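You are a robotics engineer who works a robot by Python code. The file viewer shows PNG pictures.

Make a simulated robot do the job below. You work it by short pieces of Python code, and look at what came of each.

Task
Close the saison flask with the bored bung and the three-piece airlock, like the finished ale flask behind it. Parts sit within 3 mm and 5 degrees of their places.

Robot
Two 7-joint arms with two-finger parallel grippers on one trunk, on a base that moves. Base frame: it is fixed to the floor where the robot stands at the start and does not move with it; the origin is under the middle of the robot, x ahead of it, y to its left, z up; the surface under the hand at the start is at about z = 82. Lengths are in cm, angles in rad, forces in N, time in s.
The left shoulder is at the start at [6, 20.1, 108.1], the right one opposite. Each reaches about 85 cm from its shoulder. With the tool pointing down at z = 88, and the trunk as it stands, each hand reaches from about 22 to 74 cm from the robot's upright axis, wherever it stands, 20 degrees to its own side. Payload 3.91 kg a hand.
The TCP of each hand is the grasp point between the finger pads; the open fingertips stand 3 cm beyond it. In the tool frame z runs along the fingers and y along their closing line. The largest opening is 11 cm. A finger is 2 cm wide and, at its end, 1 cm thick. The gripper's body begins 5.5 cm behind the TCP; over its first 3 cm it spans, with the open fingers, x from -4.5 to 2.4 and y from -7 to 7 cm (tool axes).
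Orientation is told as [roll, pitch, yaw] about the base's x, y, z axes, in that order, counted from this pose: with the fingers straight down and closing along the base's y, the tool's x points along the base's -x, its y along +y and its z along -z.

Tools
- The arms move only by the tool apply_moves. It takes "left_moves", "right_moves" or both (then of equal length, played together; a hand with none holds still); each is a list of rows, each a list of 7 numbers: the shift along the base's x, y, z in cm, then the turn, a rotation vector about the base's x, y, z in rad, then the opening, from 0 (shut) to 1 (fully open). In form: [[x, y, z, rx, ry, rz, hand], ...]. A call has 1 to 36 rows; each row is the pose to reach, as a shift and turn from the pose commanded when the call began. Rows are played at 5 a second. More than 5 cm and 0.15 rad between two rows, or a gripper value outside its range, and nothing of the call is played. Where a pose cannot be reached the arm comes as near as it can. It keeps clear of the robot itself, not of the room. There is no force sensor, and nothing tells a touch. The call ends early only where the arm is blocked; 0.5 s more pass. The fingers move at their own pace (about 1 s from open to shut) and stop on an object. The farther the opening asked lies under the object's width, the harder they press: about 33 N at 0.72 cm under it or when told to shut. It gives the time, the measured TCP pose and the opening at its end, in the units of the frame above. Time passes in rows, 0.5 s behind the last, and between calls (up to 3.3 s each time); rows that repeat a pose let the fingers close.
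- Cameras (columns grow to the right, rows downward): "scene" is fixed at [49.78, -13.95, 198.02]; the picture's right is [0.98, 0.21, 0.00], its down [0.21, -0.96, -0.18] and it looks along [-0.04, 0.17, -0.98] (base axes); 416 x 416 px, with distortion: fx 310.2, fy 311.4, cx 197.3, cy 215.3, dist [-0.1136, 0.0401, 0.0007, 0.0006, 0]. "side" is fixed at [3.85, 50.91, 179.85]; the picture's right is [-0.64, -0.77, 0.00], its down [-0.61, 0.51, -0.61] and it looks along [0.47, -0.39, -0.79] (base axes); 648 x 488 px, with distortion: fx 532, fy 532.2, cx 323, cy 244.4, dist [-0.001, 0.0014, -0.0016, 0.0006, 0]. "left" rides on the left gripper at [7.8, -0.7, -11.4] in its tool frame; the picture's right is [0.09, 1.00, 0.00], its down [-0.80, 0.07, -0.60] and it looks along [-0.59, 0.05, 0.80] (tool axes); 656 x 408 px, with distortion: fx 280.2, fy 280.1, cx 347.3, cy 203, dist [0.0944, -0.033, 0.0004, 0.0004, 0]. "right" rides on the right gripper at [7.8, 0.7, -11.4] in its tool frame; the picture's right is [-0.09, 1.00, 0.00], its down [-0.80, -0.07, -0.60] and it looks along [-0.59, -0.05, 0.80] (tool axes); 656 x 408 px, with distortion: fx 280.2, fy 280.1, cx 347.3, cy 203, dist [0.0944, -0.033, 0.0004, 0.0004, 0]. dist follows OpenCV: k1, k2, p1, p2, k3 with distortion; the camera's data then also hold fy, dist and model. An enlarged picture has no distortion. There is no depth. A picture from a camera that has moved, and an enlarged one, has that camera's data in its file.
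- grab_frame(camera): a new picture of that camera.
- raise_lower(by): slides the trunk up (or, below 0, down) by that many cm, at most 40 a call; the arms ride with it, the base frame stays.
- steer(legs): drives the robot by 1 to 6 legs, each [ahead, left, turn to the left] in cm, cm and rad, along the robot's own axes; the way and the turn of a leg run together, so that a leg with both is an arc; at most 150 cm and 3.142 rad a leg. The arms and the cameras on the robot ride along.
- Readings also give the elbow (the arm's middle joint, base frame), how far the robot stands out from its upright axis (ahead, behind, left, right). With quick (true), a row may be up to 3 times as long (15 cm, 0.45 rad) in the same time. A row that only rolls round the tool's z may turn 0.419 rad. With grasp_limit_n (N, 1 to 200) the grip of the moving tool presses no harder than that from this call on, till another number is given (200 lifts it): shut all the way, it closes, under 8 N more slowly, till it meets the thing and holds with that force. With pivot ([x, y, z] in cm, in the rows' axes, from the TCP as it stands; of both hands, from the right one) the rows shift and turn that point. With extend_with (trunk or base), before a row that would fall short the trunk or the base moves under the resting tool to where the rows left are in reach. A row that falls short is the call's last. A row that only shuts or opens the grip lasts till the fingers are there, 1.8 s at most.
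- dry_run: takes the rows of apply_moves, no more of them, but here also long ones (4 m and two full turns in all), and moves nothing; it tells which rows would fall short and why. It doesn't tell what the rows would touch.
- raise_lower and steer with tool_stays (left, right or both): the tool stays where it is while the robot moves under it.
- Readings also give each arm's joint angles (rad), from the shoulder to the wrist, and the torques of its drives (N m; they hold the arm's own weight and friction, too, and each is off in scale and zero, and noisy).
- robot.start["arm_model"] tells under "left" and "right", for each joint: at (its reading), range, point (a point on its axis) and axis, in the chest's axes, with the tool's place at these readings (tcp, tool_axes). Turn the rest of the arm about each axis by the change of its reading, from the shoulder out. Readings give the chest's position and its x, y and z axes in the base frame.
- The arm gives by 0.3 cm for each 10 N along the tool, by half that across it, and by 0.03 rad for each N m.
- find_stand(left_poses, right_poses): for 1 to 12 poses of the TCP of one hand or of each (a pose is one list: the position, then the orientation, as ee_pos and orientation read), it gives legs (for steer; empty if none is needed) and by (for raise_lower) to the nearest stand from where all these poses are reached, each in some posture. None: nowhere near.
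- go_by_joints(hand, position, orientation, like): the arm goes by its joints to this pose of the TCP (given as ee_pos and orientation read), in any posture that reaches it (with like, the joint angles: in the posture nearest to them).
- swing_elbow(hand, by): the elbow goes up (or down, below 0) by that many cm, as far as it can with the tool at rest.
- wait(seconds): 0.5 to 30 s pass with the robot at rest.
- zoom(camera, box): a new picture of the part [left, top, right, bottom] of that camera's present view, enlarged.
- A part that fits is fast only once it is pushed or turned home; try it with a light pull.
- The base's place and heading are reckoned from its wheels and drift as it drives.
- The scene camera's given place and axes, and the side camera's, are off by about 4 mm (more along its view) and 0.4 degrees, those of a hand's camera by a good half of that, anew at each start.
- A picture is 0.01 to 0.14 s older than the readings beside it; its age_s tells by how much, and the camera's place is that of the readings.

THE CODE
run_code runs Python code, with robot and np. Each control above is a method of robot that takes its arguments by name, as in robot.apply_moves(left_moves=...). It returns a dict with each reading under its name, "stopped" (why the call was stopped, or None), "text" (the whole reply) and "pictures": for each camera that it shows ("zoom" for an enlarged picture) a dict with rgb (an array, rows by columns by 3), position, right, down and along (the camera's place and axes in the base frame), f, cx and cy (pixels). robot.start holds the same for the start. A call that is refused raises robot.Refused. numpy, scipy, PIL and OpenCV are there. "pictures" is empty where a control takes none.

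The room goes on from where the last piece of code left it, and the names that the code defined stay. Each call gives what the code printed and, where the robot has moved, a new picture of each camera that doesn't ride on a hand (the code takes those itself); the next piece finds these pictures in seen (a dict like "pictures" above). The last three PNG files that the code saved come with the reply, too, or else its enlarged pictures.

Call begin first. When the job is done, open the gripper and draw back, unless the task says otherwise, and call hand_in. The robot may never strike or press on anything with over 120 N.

Request:
begin()

```text
The code runs in /workdir/runs/start0.
t: 0.0
left_ee_pos: [39.55, 20.43, 112.72]
left_orientation: [0.001, 0.003, -0.001]
left_gripper_width: 11.0
left_joint angles: [-0.272, 0.141, -0.03, 1.744, -0.344, 1.356, 0.332]
left_joint torques: [-2.89, -4.99, 2.76, -6.04, 0.04, -0.04, -0.07]
left_elbow: [10.73, 30.55, 140.23]
right_ee_pos: [36.25, -10.43, 111.12]
right_orientation: [0.0, 0.002, 0.001]
right_gripper_width: 11.01
right_joint angles: [-0.417, 0.206, 0.115, 1.841, -0.337, 1.295, 0.658]
right_joint torques: [-1.83, -5.23, 1.58, -6.24, -0.05, 0.07, -0.02]
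right_elbow: [12.27, -28.77, 140.18]
trunk travel left (down, up): [-52.5, 6.5]
robot x, y, heading: [0.13, -0.45, -0.004]
stands out: [44.3, 28.7, 37.3, 36.1]
chest position: [0.07, -0.07, 107.99]
chest axes: [[1.0, 0.0, -0.0013], [0.0, 1.0, -0.0002], [0.0013, 0.0002, 1.0]]
at 0 s; pictures: scene, side
```

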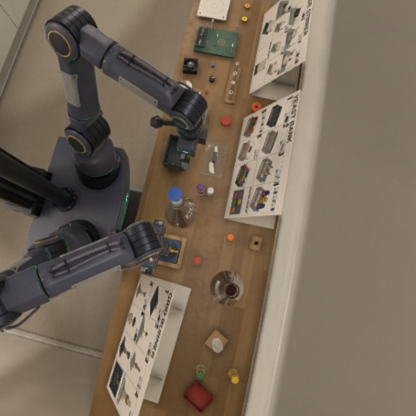

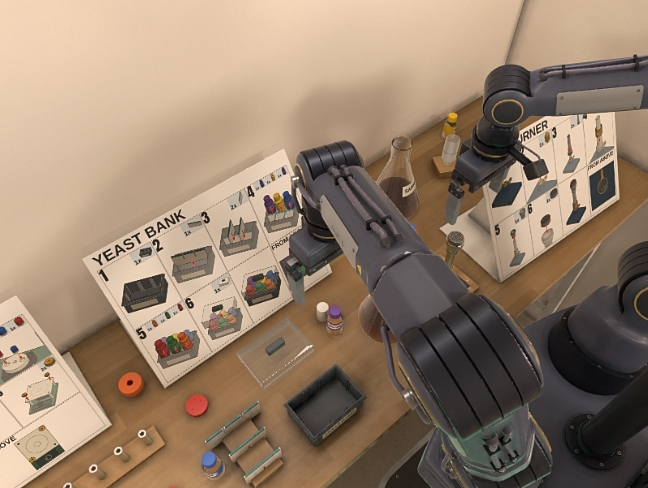

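```python
from PIL import Image
def sv(p,name):
    Image.fromarray(p['rgb']).save(name)
r=robot.zoom(camera='scene',box=[140,160,290,310]); sv(r['pictures']['zoom'],'a.png')
r=robot.zoom(camera='scene',box=[160,266,310,416]); sv(r['pictures']['zoom'],'b.png')
r=robot.zoom(camera='side',box=[350,90,530,290]); sv(r['pictures']['zoom'],'c.png')
print(r['text'])
print(robot.start.keys())
```

```text
2.44 times; it has an f, cx and cy of its own
dict_keys(['stopped', 'text', 't', 'left_ee_pos', 'left_orientation', 'left_gripper_width', 'left_joint angles', 'left_joint torques', 'left_elbow', 'right_ee_pos', 'right_orientation', 'right_gripper_width', 'right_joint angles', 'right_joint torques', 'right_elbow', 'trunk travel left (down, up)', 'robot x, y, heading', 'stands out', 'chest position', 'chest axes', 'pictures', 'arm_model'])
at 0 s; pictures: a.png, b.png, c.png
```

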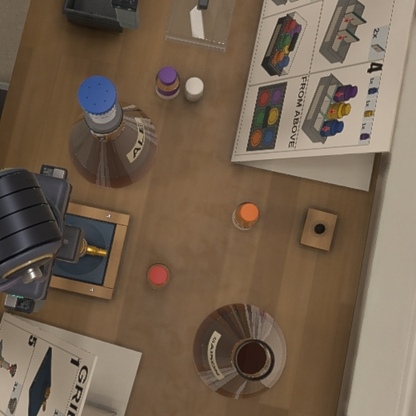

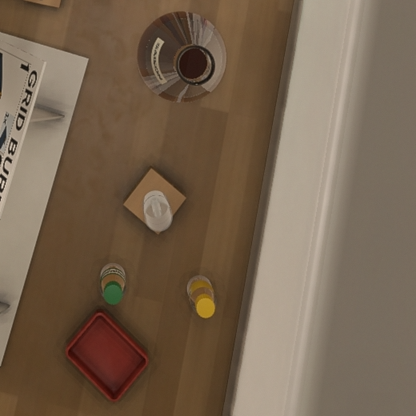

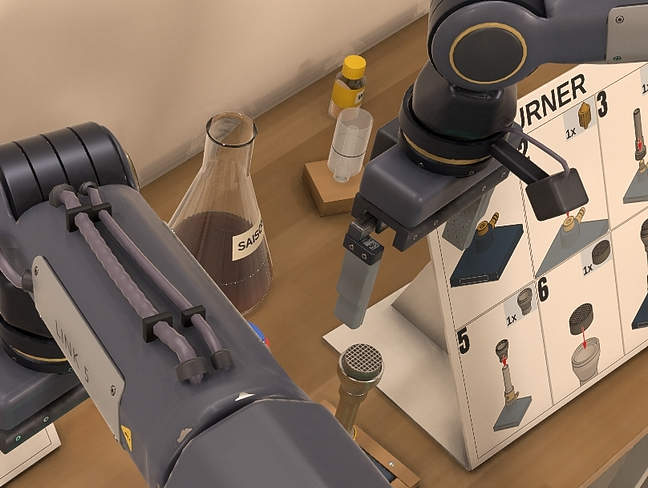

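```python
r=robot.zoom(camera='scene',box=[160,175,230,245]); sv(r['pictures']['zoom'],'a.png')
r=robot.zoom(camera='scene',box=[190,210,270,290]); sv(r['pictures']['zoom'],'b.png')
r=robot.zoom(camera='scene',box=[180,20,280,140]); sv(r['pictures']['zoom'],'c.png')
```

```text
at 0 s; pictures: a.png, b.png, c.png
```

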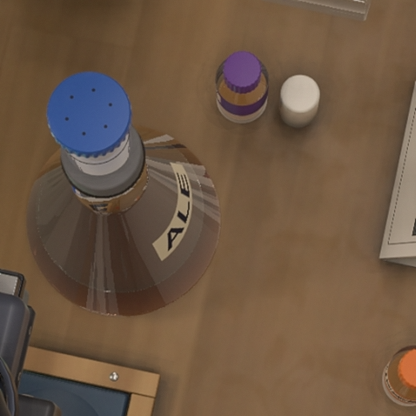

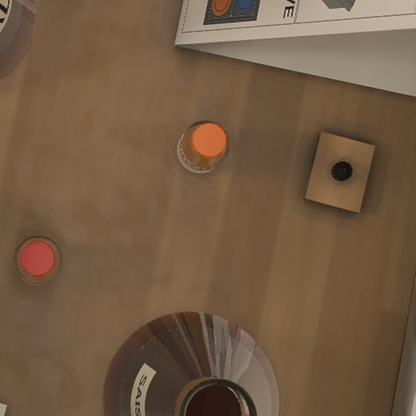

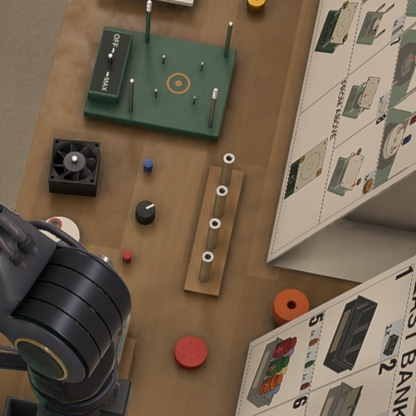

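```python
r=robot.grab_frame(camera='left'); sv(r['pictures']['left'],'a.png')
r=robot.grab_frame(camera='right'); sv(r['pictures']['right'],'b.png')
p=r['pictures']['right']
print({k:v for k,v in p.items() if k!='rgb'})
print(robot.start['arm_model'])
```

```text
{'position': array([ 28.53,  -9.7 , 122.44]), 'right': array([ 8.840e-02,  9.961e-01, -5.000e-04]), 'down': array([ 0.8017, -0.0709,  0.5936]), 'along': array([ 0.5912, -0.0529, -0.8048]), 'f': 280.2, 'cx': 347.3, 'cy': 203.0, 'fy': 280.1, 'dist': array([ 0.0944, -0.033 ,  0.0004,  0.0004,  0.    ]), 'model': 'radial', 'age_s': 0.043}
{'left': {'at': [-0.27175, 0.14207, -0.03037, 1.74323, -0.34348, 1.35595, 0.33231], 'range': [[-2.25147, 2.25147], [-1.46608, 2.05949], [-2.56563, 2.56563], [0.03491, 2.6529], [-2.86234, 2.86234], [-2.00713, 2.00713], [-3.00197, 3.00197]], 'point': [[5.88, 14.6, -15.09], [5.86, 20.12, 0.03], [7.23, 23.2, 9.6], [10.43, 30.38, 31.91], [19.65, 27.2, 29.8], [39.25, 20.44, 25.31], [39.26, 20.44, 18.31]], 'axis': [[-0.0012, 0.3427, 0.9395], [0.2689, 0.905, -0.3298], [-0.1352, -0.3036, -0.9432], [0.2398, 0.9136, -0.3284], [-0.9239, 0.3186, 0.2117], [0.3262, 0.9453, 0.0007], [-0.0017, -0.0002, 1.0]], 'slides': [False, False, False, False, False, False, False], 'tcp': [39.29, 20.44, 4.81], 'tool_axes': [[-1.0, 0.0, -0.0017], [0.0, 1.0, 0.0002], [0.0017, 0.0002, -1.0]]}, 'right': {'at': [-0.41748, 0.20647, 0.11606, 1.84115, -0.33685, 1.29486, 0.65834], 'range': [[-2.25147, 2.25147], [-1.46608, 2.05949], [-2.56563, 2.56563], [0.03491, 2.6529], [-2.86234, 2.86234], [-2.00713, 2.00713], [-3.00197, 3.00197]], 'point': [[5.88, -14.64, -15.09], [5.86, -20.16, 0.03], [7.74, -22.77, 9.64], [12.15, -28.87, 32.07], [19.75, -22.99, 29.37], [35.91, -10.5, 23.61], [35.92, -10.5, 16.61]], 'axis': [[0.0012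, 0.3431, -0.9393], [-0.4059, 0.8586, 0.3131], [0.1861, -0.2577, 0.9481], [-0.5067, 0.8016, 0.3174], [0.7615, 0.5887, -0.2711], [-0.6118, 0.791, -0.0008], [0.0016, 0.0003, -1.0]], 'slides': [False, False, False, False, False, False, False], 'tcp': [35.94, -10.5, 3.11], 'tool_axes': [[-1.0, -0.0001, -0.0016], [-0.0001, 1.0, 0.0003], [0.0016, 0.0003, -1.0]]}}
at 0 s; pictures: a.png, b.png
```

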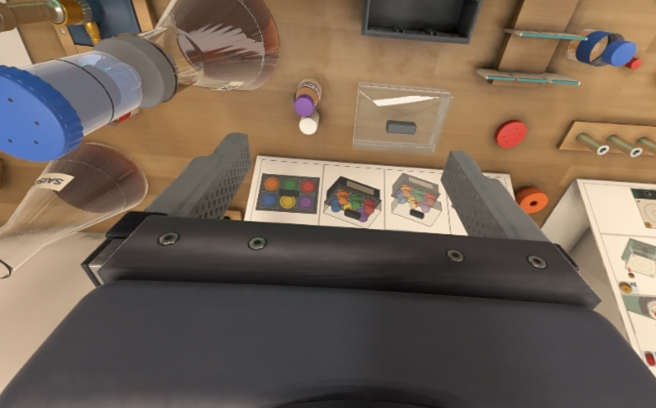

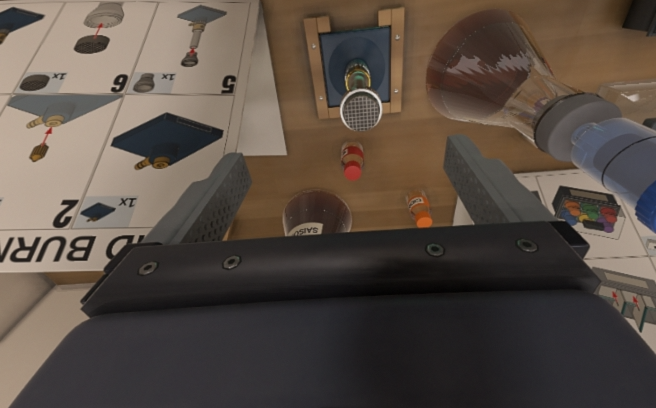

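```python
r=robot.zoom(camera='side',box=[100,345,230,443]); sv(r['pictures']['zoom'],'a.png')
r=robot.zoom(camera='side',box=[270,270,400,368]); sv(r['pictures']['zoom'],'b.png')
r=robot.zoom(camera='side',box=[370,105,500,203]); sv(r['pictures']['zoom'],'c.png')
print({k:v for k,v in r['pictures']['zoom'].items() if k!='rgb'})
print({k:v for k,v in seen['scene'].items() if k!='rgb'} if 'seen' in globals() and seen else robot.start['pictures'].keys())
```

```text
{'position': array([  3.85,  50.91, 179.85]), 'right': array([-0.6397, -0.7686,  0.    ]), 'down': array([-0.608 ,  0.506 , -0.6118]), 'along': array([ 0.4702, -0.3913, -0.791 ]), 'f': 2651.4, 'cx': -233.9, 'cy': 693.3, 'age_s': 0.042}
{'position': array([ 49.78, -13.95, 198.02]), 'right': array([0.978 , 0.2088, 0.    ]), 'down': array([ 0.2056, -0.9627, -0.1758]), 'along': array([-0.0367,  0.172 , -0.9844]), 'f': 310.2, 'cx': 197.3, 'cy': 215.3, 'fy': 311.4, 'dist': array([-0.1136,  0.0401,  0.0007,  0.0006,  0.    ]), 'model': 'radial', 'age_s': 0.035}
at 0 s; pictures: a.png, b.png, c.png
```

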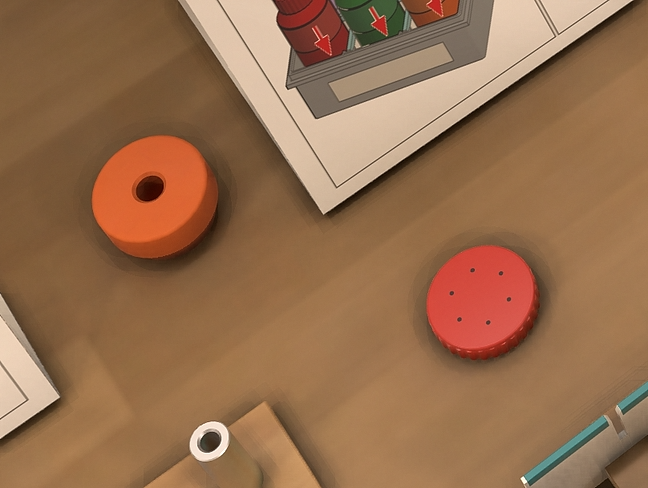

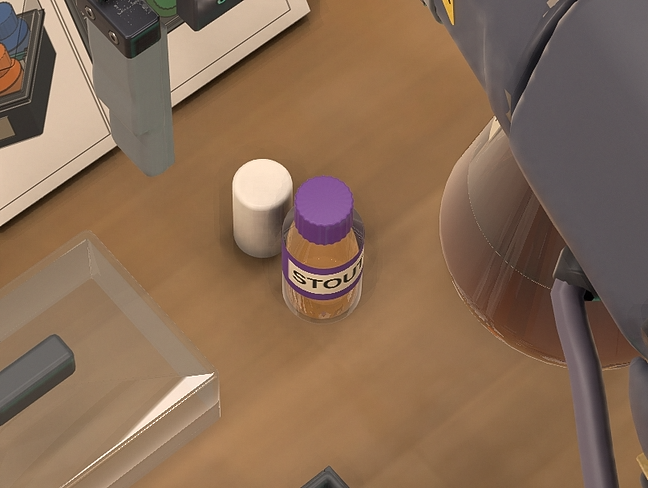

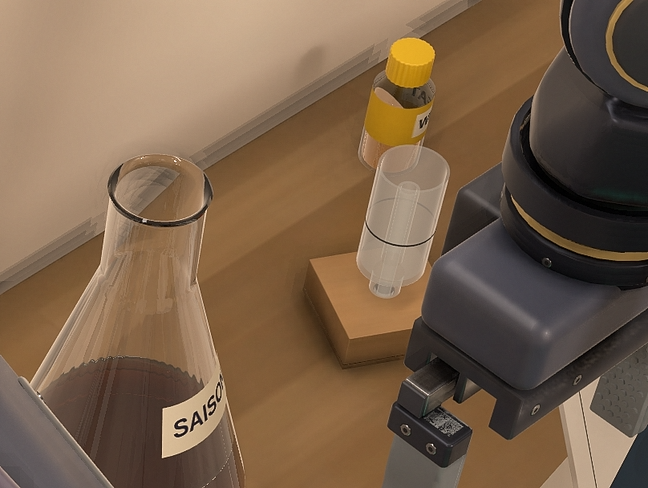

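```python
import cv2
from scipy.spatial.transform import Rotation as Rot
np.set_printoptions(precision=3,suppress=True,linewidth=150)
def ray(p,u,v):
    fy=p.get('fy',p['f'])
    if 'dist' in p and p['dist'] is not None:
        K=np.array([[p['f'],0,p['cx']],[0,fy,p['cy']],[0,0,1.]])
        x,y=cv2.undistortPointsIter(np.array([[[u,v]]],float),K,np.array(p['dist'],float),None,None,(3,100,1e-9))[0,0]
    else:
        x,y=(u-p['cx'])/p['f'],(v-p['cy'])/fy
    d=x*np.array(p['right'])+y*np.array(p['down'])+np.array(p['along'])
    return np.array(p['position'],float),d/np.linalg.norm(d)
def onz(p,u,v,z):
    o,d=ray(p,u,v); return o+d*(z-o[2])/d[2]
def proj(p,X):
    X=np.atleast_2d(np.array(X,float))-p['position']
    c=np.stack([X@p['right'],X@p['down'],X@p['along']],1)
    x=c[:,0]/c[:,2]; y=c[:,1]/c[:,2]
    if 'dist' in p and p['dist'] is not None:
        k1,k2,p1,p2,k3=p['dist']; r2=x*x+y*y; s=1+k1*r2+k2*r2**2+k3*r2**3
        x,y=x*s+2*p1*x*y+p2*(r2+2*x*x), y*s+p1*(r2+2*y*y)+2*p2*x*y
    return np.stack([p['f']*x+p['cx'],p.get('fy',p['f'])*y+p['cy']],1)
def tri(*obs):
    A=np.zeros((3,3));b=np.zeros(3);R=[]
    for p,u,v in obs:
        o,d=ray(p,u,v); M=np.eye(3)-np.outer(d,d); A+=M;b+=M@o;R.append((o,M))
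    X=np.linalg.solve(A,b)
    return X,[round(float(np.linalg.norm(M@(X-o))),2) for o,M in R]
def Z(cam,box,name=None):
    p=robot.zoom(camera=cam,box=[int(b) for b in box])['pictures']['zoom']
    if name: sv(p,name)
    return p
def G(cam,name=None):
    p=robot.grab_frame(camera=cam)['pictures'][cam]
    if name: sv(p,name)
    return p
s1=Z('scene',[160,175,230,245]); s2=Z('scene',[190,210,270,290]); s3=Z('scene',[180,20,280,140]); s4=Z('scene',[160,266,310,416]); s5=Z('scene',[140,160,290,310])
d1=Z('side',[100,345,230,443]); d2=Z('side',[270,270,400,368]); d3=Z('side',[370,105,500,203])
print('bung',tri((s3,292,305),(d1,150,187)))
print('lid',tri((s3,190,351),(d1,480,296)))
print('bell',tri((s1,300,95),(d2,262,181)))
print('stout',tri((s1,242,70),(d2,324,200)))
print('saison',tri((s4,194,65),(d3,160,190)))
print('body',tri((s4,157,217),(d3,413,170)))
print('yellow',tri((s4,206,307),(d3,412,52)))
```

```text
bung (array([59.095, 53.388, 84.797]), [0.82, 0.82])
lid (array([48.062, 45.834, 83.114]), [0.74, 0.74])
bell (array([47.932, 15.22 , 86.076]), [0.69, 0.69])
stout (array([44.18 , 15.159, 89.348]), [0.7, 0.7])
saison (array([ 60.754, -17.997, 102.226]), [0.55, 0.55])
body (array([ 60.916, -37.282,  92.432]), [0.55, 0.55])
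yellow (array([ 69.172, -47.065,  89.603]), [0.69, 0.69])
at 0 s; pictures: 018_zoom.png, 019_zoom.png, 020_zoom.png
```

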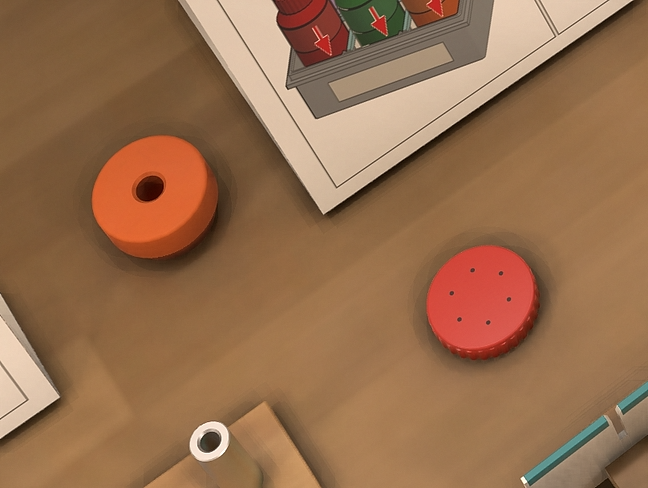

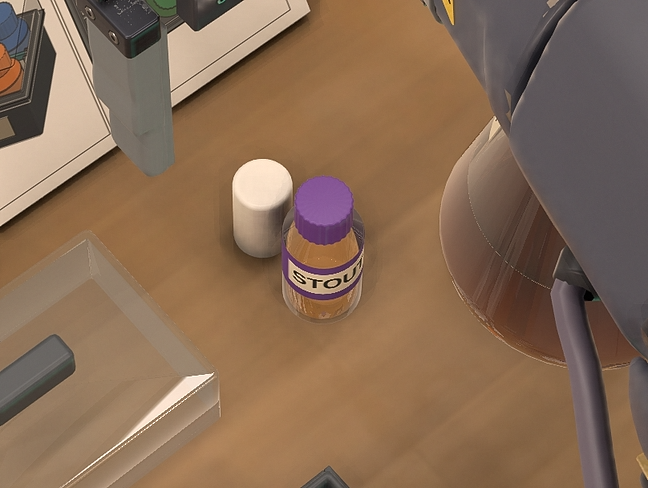

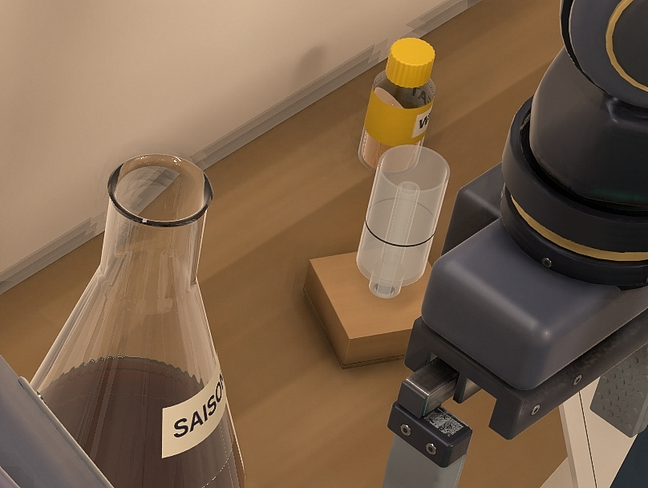

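```python
hl=G('left'); hr=G('right')
print('ale lid',tri((s1,89,110),(hl,8,108)))
print('burner',tri((hr,361,110),(Z('side',[350,90,530,290]),361,360)))
def state():
    return robot.wait(seconds=0.5)
R0=np.diag([-1.,1,-1])
def Rof(rpy): return Rot.from_euler('xyz',rpy)
for tgt in [[60.7,-18,104],[60.7,-18,120],[59,53.4,85.5],[48,45.8,85.2],[48,15,85.5]]:
    d=np.array(tgt)-robot.start['left_ee_pos']
    r=robot.dry_run(left_moves=[[0,0,12,0,0,0,1],[d[0],d[1],12,0,0,0,1],[*d,0,0,0,1]])
    print(tgt,r['text'])
for tgt in [[60.7,-18,104],[60.7,-18,120],[61,-37,90]]:
    d=np.array(tgt)-robot.start['right_ee_pos']
    r=robot.dry_run(right_moves=[[0,0,12,0,0,0,1],[d[0],d[1],12,0,0,0,1],[*d,0,0,0,1]])
    print(tgt,r['text'])
```

```text
ale lid (array([ 38.094,   5.814, 111.156]), [0.85, 0.85])
burner (array([36.264, -9.259, 99.7  ]), [0.18, 0.18])
[60.7, -18, 104] left hand would fall short: row 2, 3 (row 2: joint 6 at its end (1 is at the shoulder); short by 16.6 cm and 0.0 rad; no clear posture reaches the last pose from here; it does with the base 7.1 cm ahead and -7.1 to the left; it does with the tool turned by [-0.367, -0.367, 0.0] rad about the base axes; with extend_with the robot looks for a place from which the rows are in reach)
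[60.7, -18, 120] left hand would fall short: row 2, 3 (row 2: joint 6 at its end (1 is at the shoulder); short by 16.6 cm and 0.0 rad; no clear posture reaches the last pose from here; it does with the base 14.1 cm ahead and -14.1 to the left; with extend_with the robot looks for a place from which the rows are in reach)
[59, 53.4, 85.5] left hand would fall short: row 2, 3 (row 2: joint 6 at its end (1 is at the shoulder); short by 11.8 cm and 0.0 rad; another posture of the arm reaches the last pose; with extend_with the robot looks for a place from which the rows are in reach)
[48, 45.8, 85.2] every row is in reach
[48, 15, 85.5] every row is in reach
[60.7, -18, 104] right hand would fall short: row 2 (row 2: joint 6 at its end (1 is at the shoulder); short by 1.0 cm and 0.0 rad; another posture of the arm reaches the last pose; with extend_with the robot looks for a place from which the rows are in reach)
[60.7, -18, 120] right hand would fall short: row 2 (row 2: joint 6 at its end (1 is at the shoulder); short by 1.0 cm and 0.0 rad; another posture of the arm reaches the last pose; with extend_with the robot looks for a place from which the rows are in reach)
[61, -37, 90] right hand would fall short: row 2, 3 (row 2: joint 6 at its end (1 is at the shoulder); short by 4.5 cm and 0.0 rad; another posture of the arm reaches the last pose; with extend_with the robot looks for a place from which the rows are in reach)
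at 0 s; pictures: scene, side, 023_zoom.png
```

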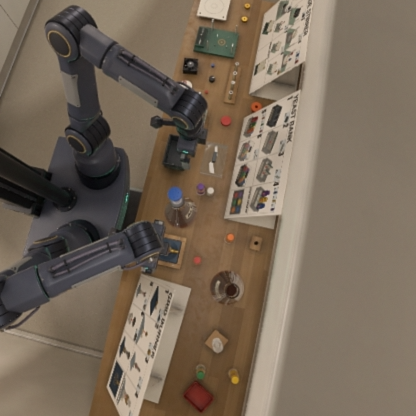

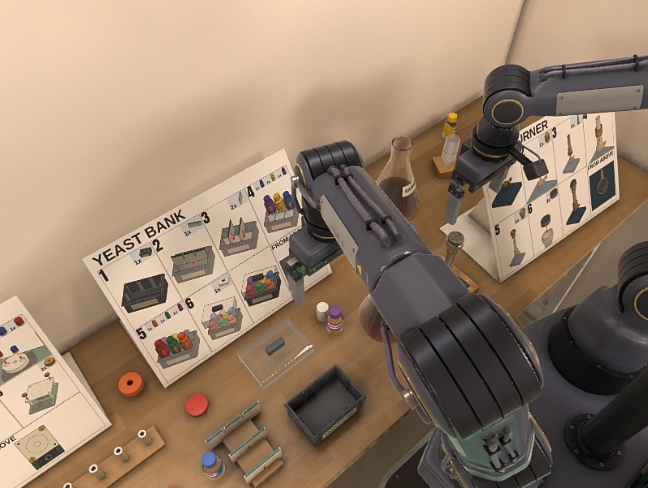

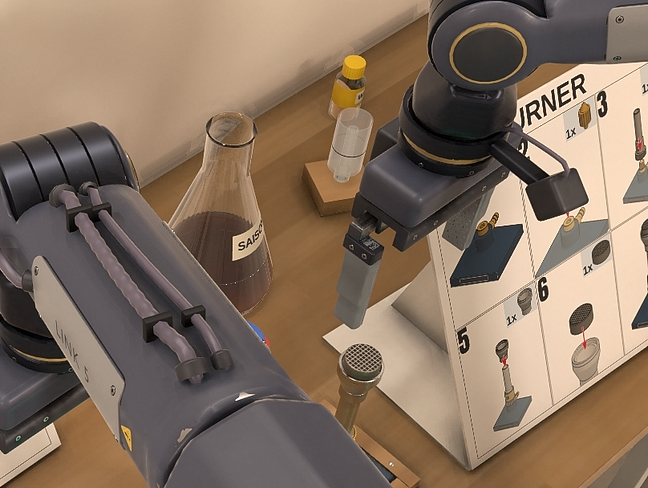

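```python
sc=G('scene'); sd=G('side')
print('yeast top-left',tri((sc,300,90),(sd,83,259)))
print('yeast top-right',tri((sc,281,214),(sd,285,149)))
print('yeast bot-left',tri((sc,243,120),(sd,165,387)))
print('yeast bot-right',tri((sc,224,218),(sd,332,272)))
print('burner bot',tri((sc,140,273),(sd,501,281)))
print('bench edge',onz(sc,147,185,82),onz(sc,90,410,82),onz(sc,190,10,82))
print('bench back',onz(sc,270,280,82))
print('burner board', onz(sc,191,288,82),onz(sc,170,290,100), onz(sc,140,415,100))
last=robot.start
def upd(r):
    global last
    last=r
    if r.get('stopped'): print('STOPPED:',r['stopped'])
    return r
def pose(h,r=None):
    r=r or last
    return np.array(r[h+'_ee_pos'],float), Rof(r[h+'_orientation'])
def show(r=None):
    r=r or last
    for h in('left','right'):
        print(h,r[h+'_ee_pos'],r[h+'_orientation'],'w',r[h+'_gripper_width'],'q',r[h+'_joint angles'],'elbow',r[h+'_elbow'])
    print('base',r['robot x, y, heading'],'trunk',r['trunk travel left (down, up)'],'t',r['t'])
r=upd(robot.raise_lower(by=6.4)); show()
```

```text
yeast top-left (array([ 70.099,  48.587, 108.479]), [0.62, 0.62])
yeast top-right (array([ 69.86 ,   6.661, 108.745]), [0.79, 0.79])
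yeast bot-left (array([55.17 , 48.394, 81.922]), [0.39, 0.39])
yeast bot-right (array([54.915,  6.78 , 82.948]), [0.77, 0.77])
burner bot (array([ 29.02 , -19.487,  83.741]), [0.57, 0.57])
bench edge [23.858 13.891 82.   ] [ 22.555 -70.692  82.   ] [22.442 98.001 82.   ]
bench back [ 76.818 -11.748  82.   ]
burner board [ 48.826 -20.547  82.   ] [ 42.739 -21.497 100.   ] [ 41.939 -59.715 100.   ]
left [39.67, 20.49, 119.16] [0.001, 0.003, -0.001] w 11.0 q [-0.283, 0.141, -0.042, 1.74, -0.34, 1.36, 0.33] elbow [10.33, 30.52, 146.4]
right [36.29, -10.49, 117.38] [0.0, 0.004, 0.001] w 11.01 q [-0.417, 0.208, 0.115, 1.84, -0.337, 1.297, 0.658] elbow [12.54, -28.62, 146.33]
base [0.13, -0.45, -0.004] trunk [-58.9, 0.1] t 1.4
at 1 s; pictures: scene, side
```

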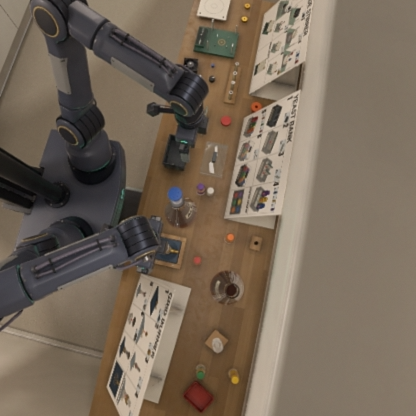

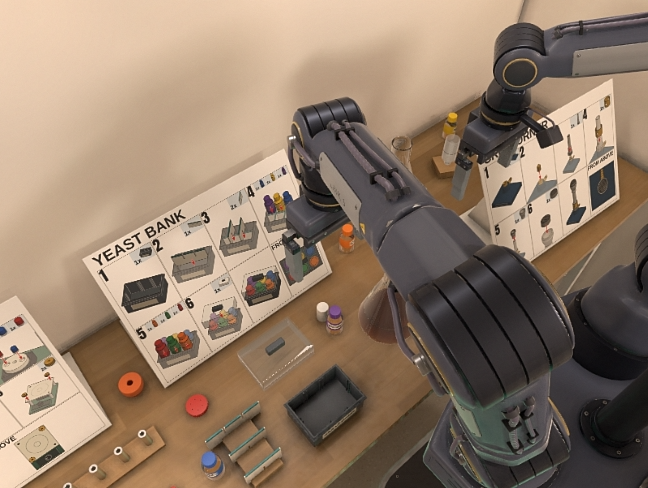

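```python
CMD={}
for h in('left','right'):
    p,R=pose(h); CMD[h]=[p,R,1.0]
def rows_to(h,wps,step=3.0,astep=0.1,hold=0):
    p0,R0_,g0=CMD[h]; rows=[]; pc,Rc,gc=p0,R0_,g0
    for wp in wps:
        p,R,g=wp
        p=pc if p is None else np.array(p,float); R=Rc if R is None else R; g=gc if g is None else g
        rv=(R*Rc.inv()).as_rotvec()
        n=max(1,int(np.ceil(max(np.linalg.norm(p-pc)/step,np.linalg.norm(rv)/astep)-1e-9)))
        for i in range(1,n+1):
            s=i/n
            Ri=Rot.from_rotvec(rv*s)*Rc
            rows.append([*(pc+(p-pc)*s-p0),*(Ri*R0_.inv()).as_rotvec(),g])
        pc,Rc,gc=p,R,g
    rows+= [rows[-1]]*hold
    return [[float(x) for x in r] for r in rows],[pc,Rc,gc]
def dry(h,*wps):
    rows,_=rows_to(h,wps,step=10,astep=0.4)
    return robot.dry_run(**{h+'_moves':rows})['text']
def mv(h,*wps,step=3.0,astep=0.1,hold=1,quiet=False,**kw):
    rows,end=rows_to(h,wps,step,astep,hold)
    assert len(rows)<=36,len(rows)
    r=upd(robot.apply_moves(**{h+'_moves':rows},**kw))
    p,R=pose(h)
    if r.get('stopped'):
        print(r['text']); CMD[h]=[p,R,end[2]]
    else: CMD[h]=end
    if not quiet:
        print(h,'at',p,r[h+'_orientation'],'w',r[h+'_gripper_width'],'err',p-end[0],(R*end[1].inv()).as_rotvec(),'q',r[h+'_joint angles'],'trunk',r['trunk travel left (down, up)'][1])
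    return r
def resync():
    for h in('left','right'):
        p,R=pose(h); CMD[h][0]=p; CMD[h][1]=R
def Zp(cam,X,half,name=None,p=None):
    p=p or G(cam)
    u,v=proj(p,X)[0]; H,W=p['rgb'].shape[:2]
    hw=half*W/H
    l=min(max(u-hw,0),W-2*hw); t=min(max(v-half,0),H-2*half)
    z=Z(cam,[round(l),round(t),round(l+2*hw),round(t+2*half)],name)
    z['tcp']=pose(cam) if cam in('left','right') else None
    return z
hl=G('left','a.png'); hr=G('right','b.png')
z=Zp('left',[38,5.8,104],70,'c.png')
```

```text
at 1 s; pictures: a.png, b.png, c.png
```

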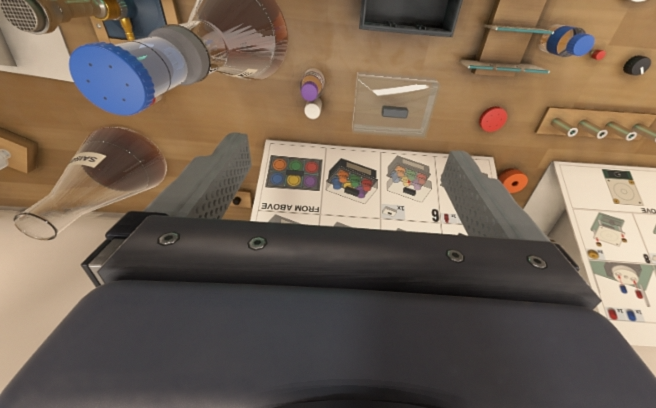

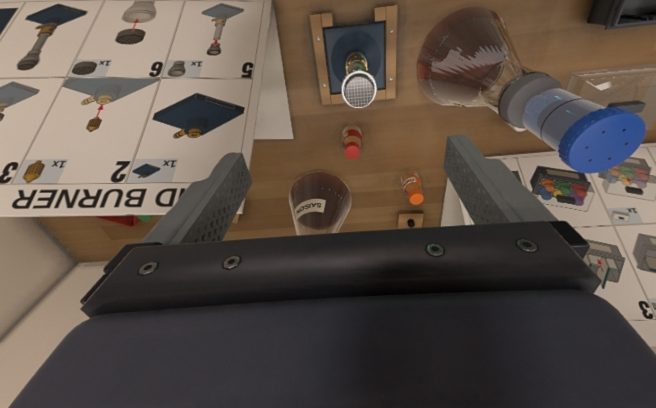

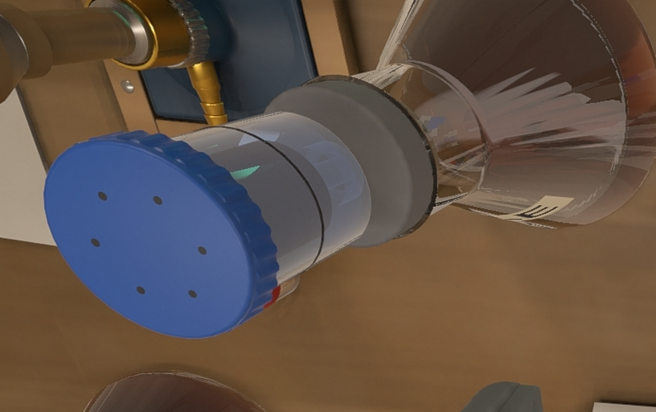

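```python
def Rty(tilt,yaw): return Rot.from_euler('xyz',[0,-tilt,yaw])
print(dry('left',([39,27,119],Rty(0,-1.3),1),([39,24,106],Rty(0.9,-1.45),1)))
print(dry('left',([39,27,119],Rty(0,0),1),([39,24,108],Rot.from_euler('xyz',[-1.1,0,0]),1)))
```

```text
every row is in reach
every row is in reach
at 1 s; pictures: scene, side
```

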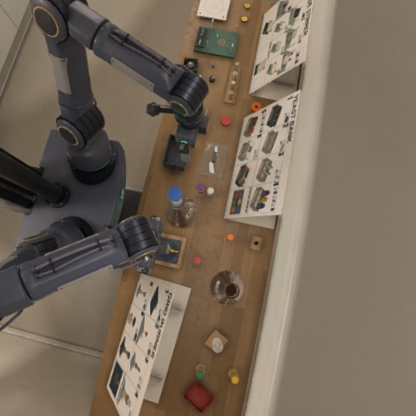

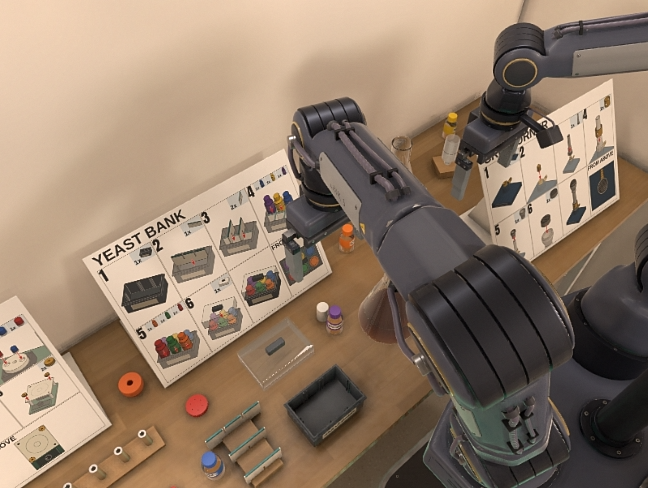

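```python
calL=[]
mv('left',([39,27,119],Rty(0,-1.3),1),astep=0.14)
mv('left',([39,22,108],Rty(0.95,-1.5),1))
hl=G('left','a.png')
za=Zp('left',[38,5.8,105],70,'b.png')
print({k:v for k,v in za.items() if k!='rgb'})
```

```text
left at [ 38.74  27.03 119.01] [-0.004, 0.002, -1.298] w 11.0 err [-0.26  0.03  0.01] [0.001 0.004 0.002] q [-0.105, 0.075, -0.042, 1.745, -0.354, 1.36, -1.154] trunk 0.1
left at [ 38.77  22.1  107.97] [0.0, -0.955, -1.495] w 11.0 err [-0.23  0.1  -0.03] [-0.005 -0.     0.005] q [0.351, 0.34, -0.131, 1.939, 0.654, 1.201, -2.337] trunk 0.1
{'position': array([ 37.02,  35.95, 108.28]), 'right': array([ 0.989,  0.126, -0.073]), 'down': array([0.07 , 0.028, 0.997]), 'along': array([ 0.127, -0.992,  0.018]), 'f': 830.4, 'cx': 395.8, 'cy': 316.4, 'age_s': 0.047, 'tcp': (array([ 38.77,  22.1 , 107.97]), Rotation.from_matrix(array([[ 0.044,  0.997, -0.062],
                            [-0.576,  0.076,  0.814],
                            [ 0.816, -0.   ,  0.578]])))}
at 7 s; pictures: scene, side, a.png, b.png
```

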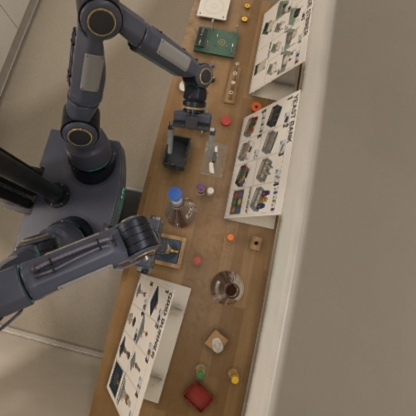

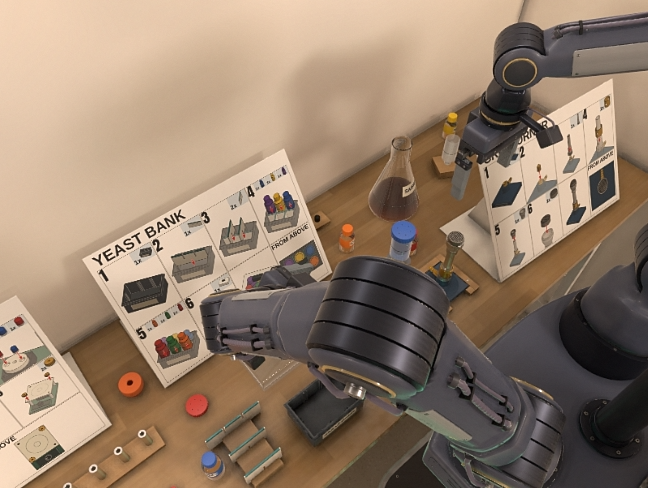

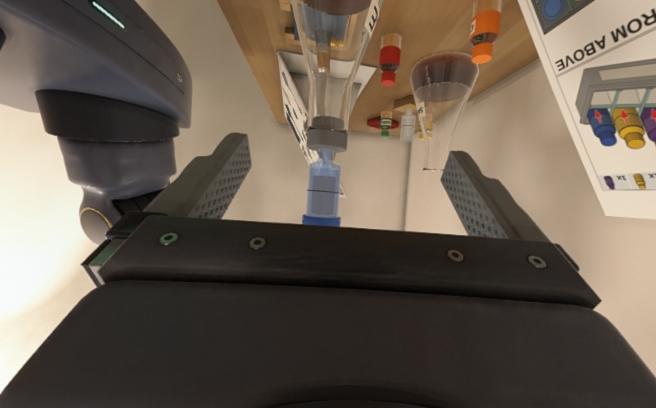

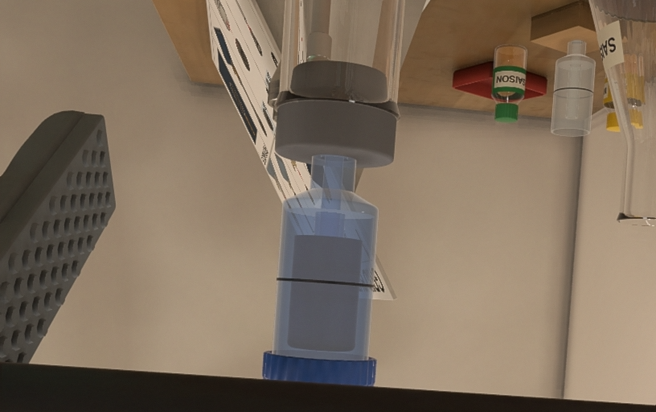

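```python
mv('left',([39,18,107],Rty(1.2,-1.5),1))
hl=G('left','a.png')
zb=Zp('left',[38,5.8,105],85,'b.png')
Image.fromarray(zb['rgb'][::-1,::-1]).resize((1312,824),Image.LANCZOS).save('b.png')
zc=Zp('left',[38,5.8,100.5],40,'c.png')
print({k:v for k,v in zb.items() if k!='rgb'}, zb['rgb'].shape)
```

```text
left at [ 38.74  18.03 106.99] [-0.01, -1.204, -1.49] w 11.0 err [-0.26  0.03 -0.01] [-0.004  0.003  0.001] q [0.422, 0.475, -0.056, 1.984, 0.855, 1.248, -2.519] trunk 0.1
{'position': array([ 37.05,  31.25, 103.68]), 'right': array([ 0.991,  0.105, -0.086]), 'down': array([0.054, 0.271, 0.961]), 'along': array([ 0.124, -0.957,  0.263]), 'f': 687.4, 'cx': 376.4, 'cy': 356.4, 'age_s': 0.035, 'tcp': (array([ 38.74,  18.03, 106.99]), Rotation.from_matrix(array([[ 0.029,  0.997, -0.065],
                            [-0.357,  0.071,  0.931],
                            [ 0.933, -0.004,  0.359]])))} (412, 656, 3)
at 8 s; pictures: scene, side, a.png, b.png, c.png
```

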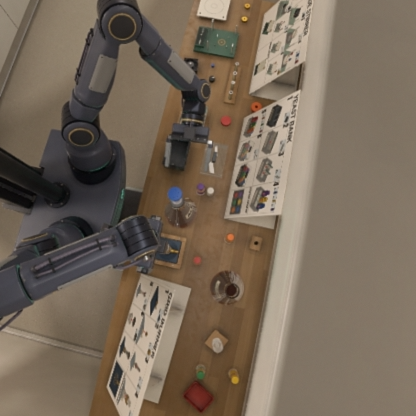

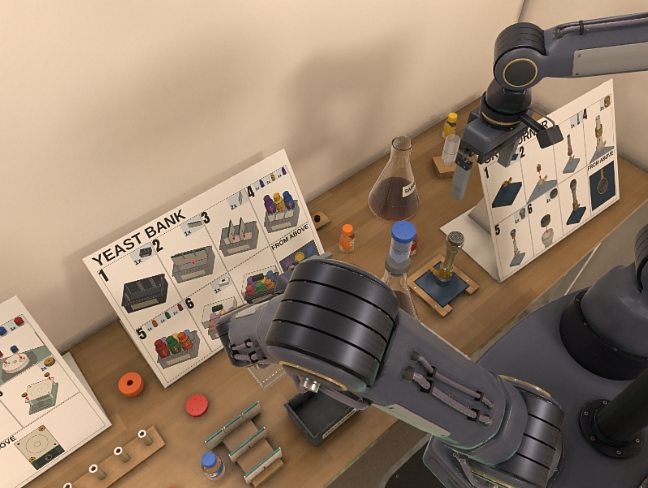

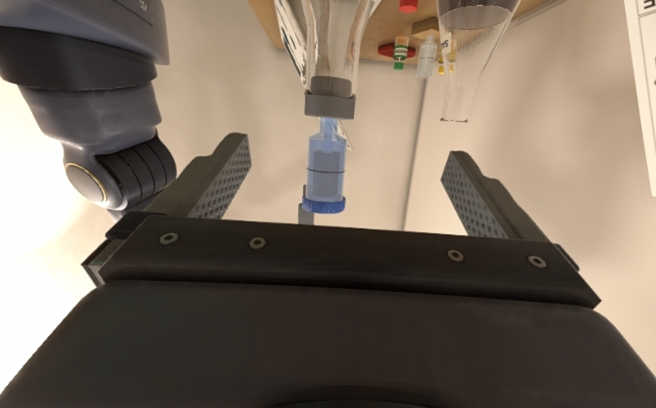

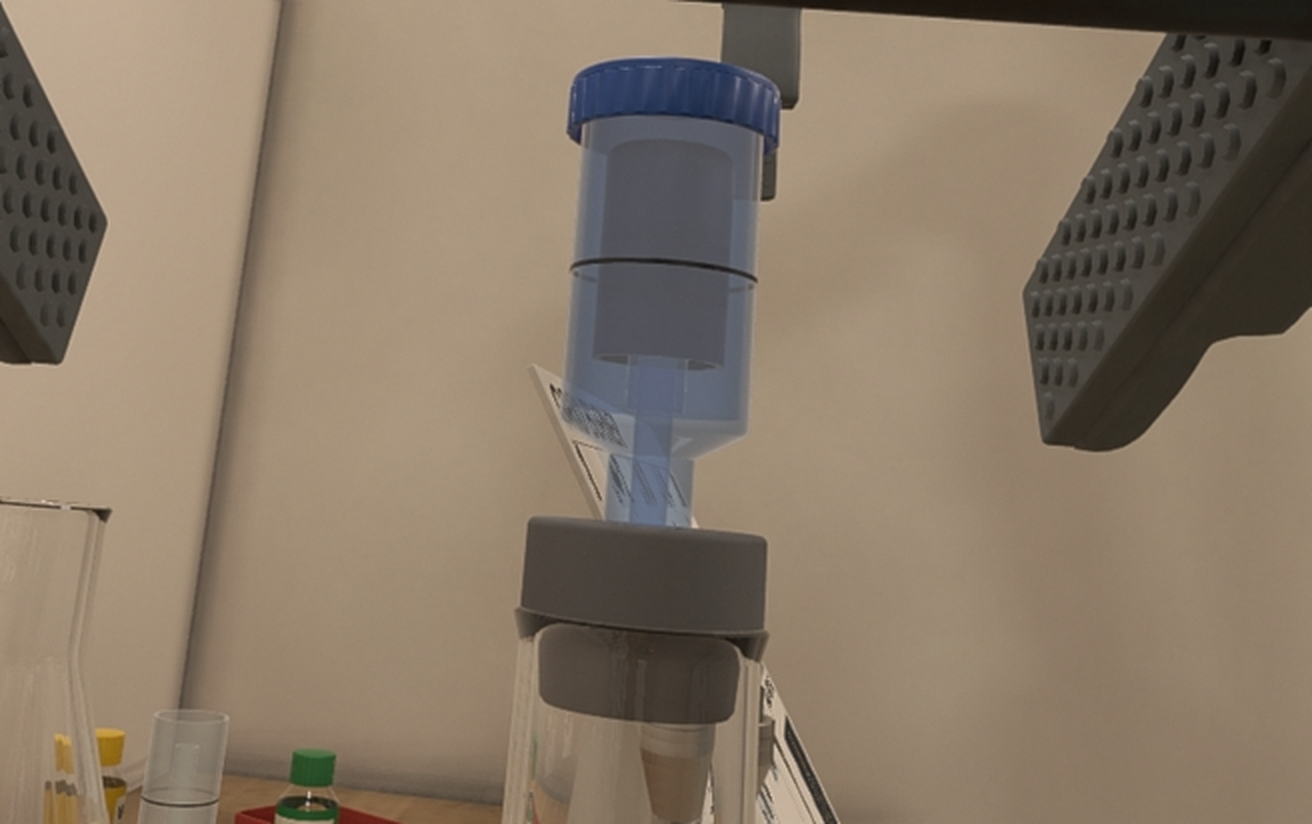

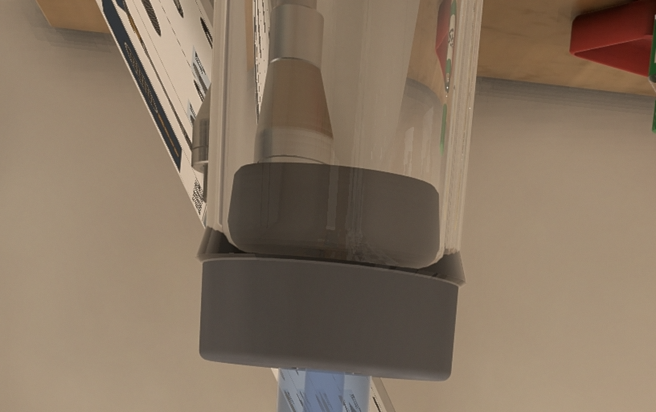

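```python
def unf(U,V): return 655-(U-0.5)/2, 411-(V-0.5)/2
def rz(p,u,v,ax):
    o,d=ray(p,u,v); t=((np.array(ax)-o[:2])@d[:2])/(d[:2]@d[:2]); X=o+t*d
    return round(float(np.linalg.norm(X[:2]-ax)),2), round(float(X[2]),2)
X,e=tri((z,149,244),(zb,*unf(676,88)));print(X,e); ale=X[:2]
for n,pts in dict(lidtop=[(571,84),(782,96)],lidbot=[(567,136),(779,150)],line=[(570,270),(757,281)],belltop=[(607,156),(732,163)],bellbot=[(593,357),(724,366)],bodybot=[(561,423),(748,434)],neck=[(607,455),(694,460)],flangetop=[(528,519),(768,536)],flangebot=[(521,608),(765,630)],rim=[(515,612),(770,634)],plugbot=[(539,690),(736,712)]).items():
    print(n,[rz(zb,*unf(*q),ale) for q in pts])
```

```text
[ 38.018   5.648 111.255] [0.1, 0.1]
lidtop [(2.13, 111.17), (1.93, 111.21)]
lidbot [(2.12, 110.13), (1.92, 110.14)]
line [(1.85, 107.57), (1.63, 107.63)]
belltop [(1.32, 109.82), (1.06, 109.85)]
bellbot [(1.29, 106.01), (1.11, 106.04)]
bodybot [(1.78, 104.78), (1.6, 104.87)]
neck [(0.9, 104.29), (0.66, 104.34)]
flangetop [(2.22, 103.07), (2.03, 103.15)]
flangebot [(2.21, 101.57), (2.05, 101.59)]
rim [(2.31, 101.49), (2.14, 101.54)]
plugbot [(1.77, 100.26), (1.62, 100.23)]
at 8 s; pictures: none, as the robot has not moved
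```

```python
mv('left',([39,28,112],Rty(0.3,-1.0),1),astep=0.13)
mv('left',([46,48,106],Rty(0,0),1),astep=0.13)
hl=G('left','a.png'); calL.append((hl,pose('left')))
zg=Zp('left',[57,53,86],70,'b.png')
zl=Zp('left',[48,45.8,83],34,'c.png')
```

```text
left at [ 38.78  27.99 112.02] [0.002, -0.301, -1.001] w 11.0 err [-0.22 -0.01  0.02] [ 0.    -0.002 -0.   ] q [0.058, 0.047, -0.155, 1.955, -0.059, 0.962, -1.213] trunk 0.1
left at [ 45.62  48.03 106.12] [-0.001, -0.003, -0.001] w 11.0 err [-0.38  0.03  0.12] [-0.001 -0.003 -0.001] q [0.23, 0.496, -0.414, 1.395, -0.108, 1.093, -0.543] trunk 0.1
at 13 s; pictures: scene, side, a.png, b.png, c.png
```

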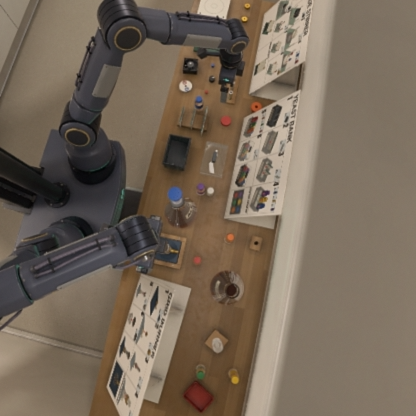

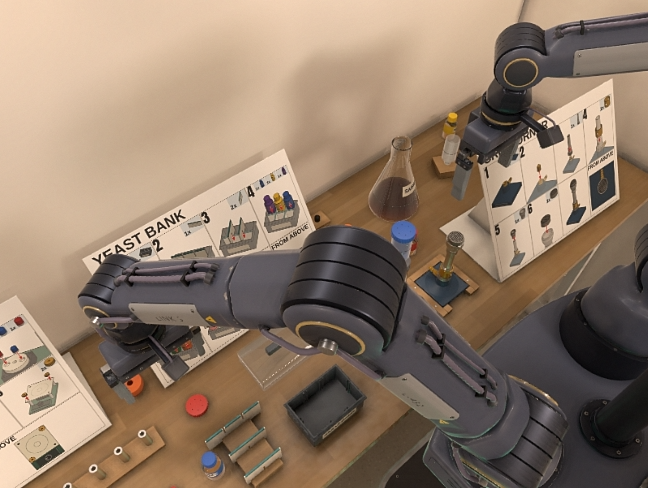

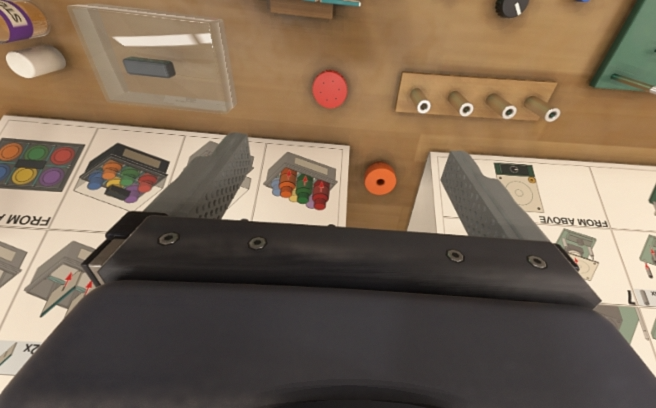

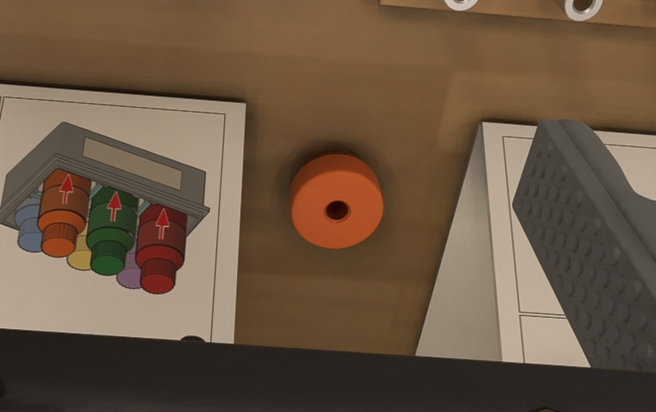

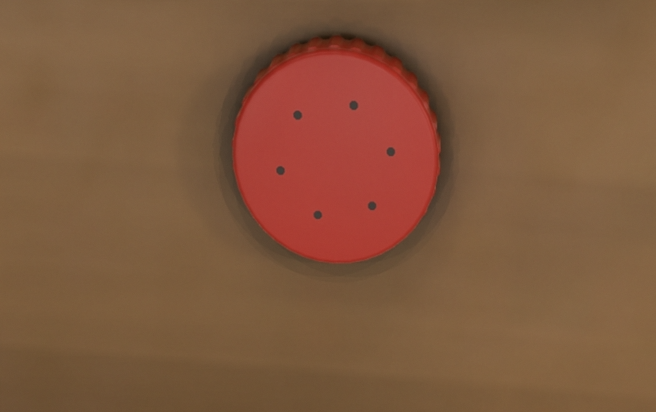

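```python
from scipy import ndimage as ndi
def dots(p,col='red'):
    im=p['rgb'].astype(float)
    if col=='red': m=(im[...,0]>1.9*im[...,1])&(im[...,0]>90)&(im[...,2]>0.72*im[...,1])
    else: m=(im[...,2]>1.6*im[...,0])&(im[...,2]>70)
    lab,n=ndi.label(m); k=np.argmax(ndi.sum(m,lab,range(1,n+1)))+1; m=lab==k
    f=ndi.binary_fill_holes(m); lab,n=ndi.label(f&~m)
    a=ndi.sum(f,lab,range(1,n+1)); idx=np.argsort(-a)[:6]+1
    return np.array([ndi.center_of_mass(lab==i)[::-1] for i in idx]),a[idx-1]
print(dots(zl))
views=[zl]; full=[(hl,pose('left'))]
LID=np.array([48,45.8,83])
for P,R in [([47,46,97],Rty(0,0)),([47,46,97],Rty(0,-0.8)),([47,46,97],Rty(0,-1.6)),([47,46,106],Rty(0,-1.6)),([45,50,99],Rty(0.5,-1.2)),([42,46,97],Rty(0.5,0))]:
    t=dry('left',(P,R,1))
    if 'every' not in t: print(t); continue
    mv('left',(P,R,1),astep=0.13,hold=2)
    hl=G('left'); full.append((hl,pose('left')))
    z_=Zp('left',LID,36,p=hl); views.append(z_); print(dots(z_)[1])
sv(hl,'a.png')
```

```text
(array([[353.302, 105.063],
       [297.19 , 114.672],
       [390.436, 151.327],
       [280.104, 170.167],
       [371.646, 205.354],
       [317.348, 214.5  ]]), array([63., 58., 55., 48., 48., 46.]))
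left at [46.73 46.05 97.08] [-0.001, -0.003, -0.001] w 11.0 err [-0.27  0.05  0.08] [-0.001 -0.003 -0.001] q [0.25, 0.653, -0.414, 1.475, -0.059, 0.866, -0.531] trunk 0.1
[91. 86. 81. 74. 67. 65.]
left at [46.79 46.1  97.1 ] [-0.006, -0.002, -0.794] w 11.0 err [-0.21  0.1   0.1 ] [-0.006  0.003  0.006] q [0.377, 0.634, -0.218, 1.466, -0.215, 0.883, -1.215] trunk 0.1
[86. 83. 78. 76. 70. 69.]
left at [46.8  45.99 96.89] [-0.003, -0.004, -1.599] w 11.0 err [-0.2  -0.01 -0.11] [-0.004  0.003  0.001] q [0.499, 0.628, -0.031, 1.466, -0.361, 0.904, -1.916] trunk 0.1
[92. 86. 81. 79. 79. 76.]
left at [ 46.99  45.87 106.01] [-0.002, -0.002, -1.595] w 11.0 err [-0.01 -0.13  0.01] [-0.002  0.002  0.005] q [0.452, 0.485, -0.007, 1.396, -0.342, 1.126, -1.925] trunk 0.1
[49. 48. 47. 46. 45. 42.]
left at [44.85 50.   99.04] [-0.003, -0.502, -1.203] w 11.0 err [-0.15  0.    0.04] [-0.003  0.002 -0.004] q [0.852, 0.667, 0.096, 1.257, 0.161, 1.187, -2.068] trunk 0.1
[83. 79. 67. 66. 60. 57.]
left at [41.88 46.   96.98] [-0.007, -0.506, 0.004] w 11.0 err [-0.12  0.   -0.02] [-0.006 -0.006  0.001] q [0.737, 0.393, -0.017, 1.953, 0.553, 0.234, -1.344] trunk 0.1
[70. 68. 64. 60. 57. 55.]
at 24 s; pictures: scene, side, a.png
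```

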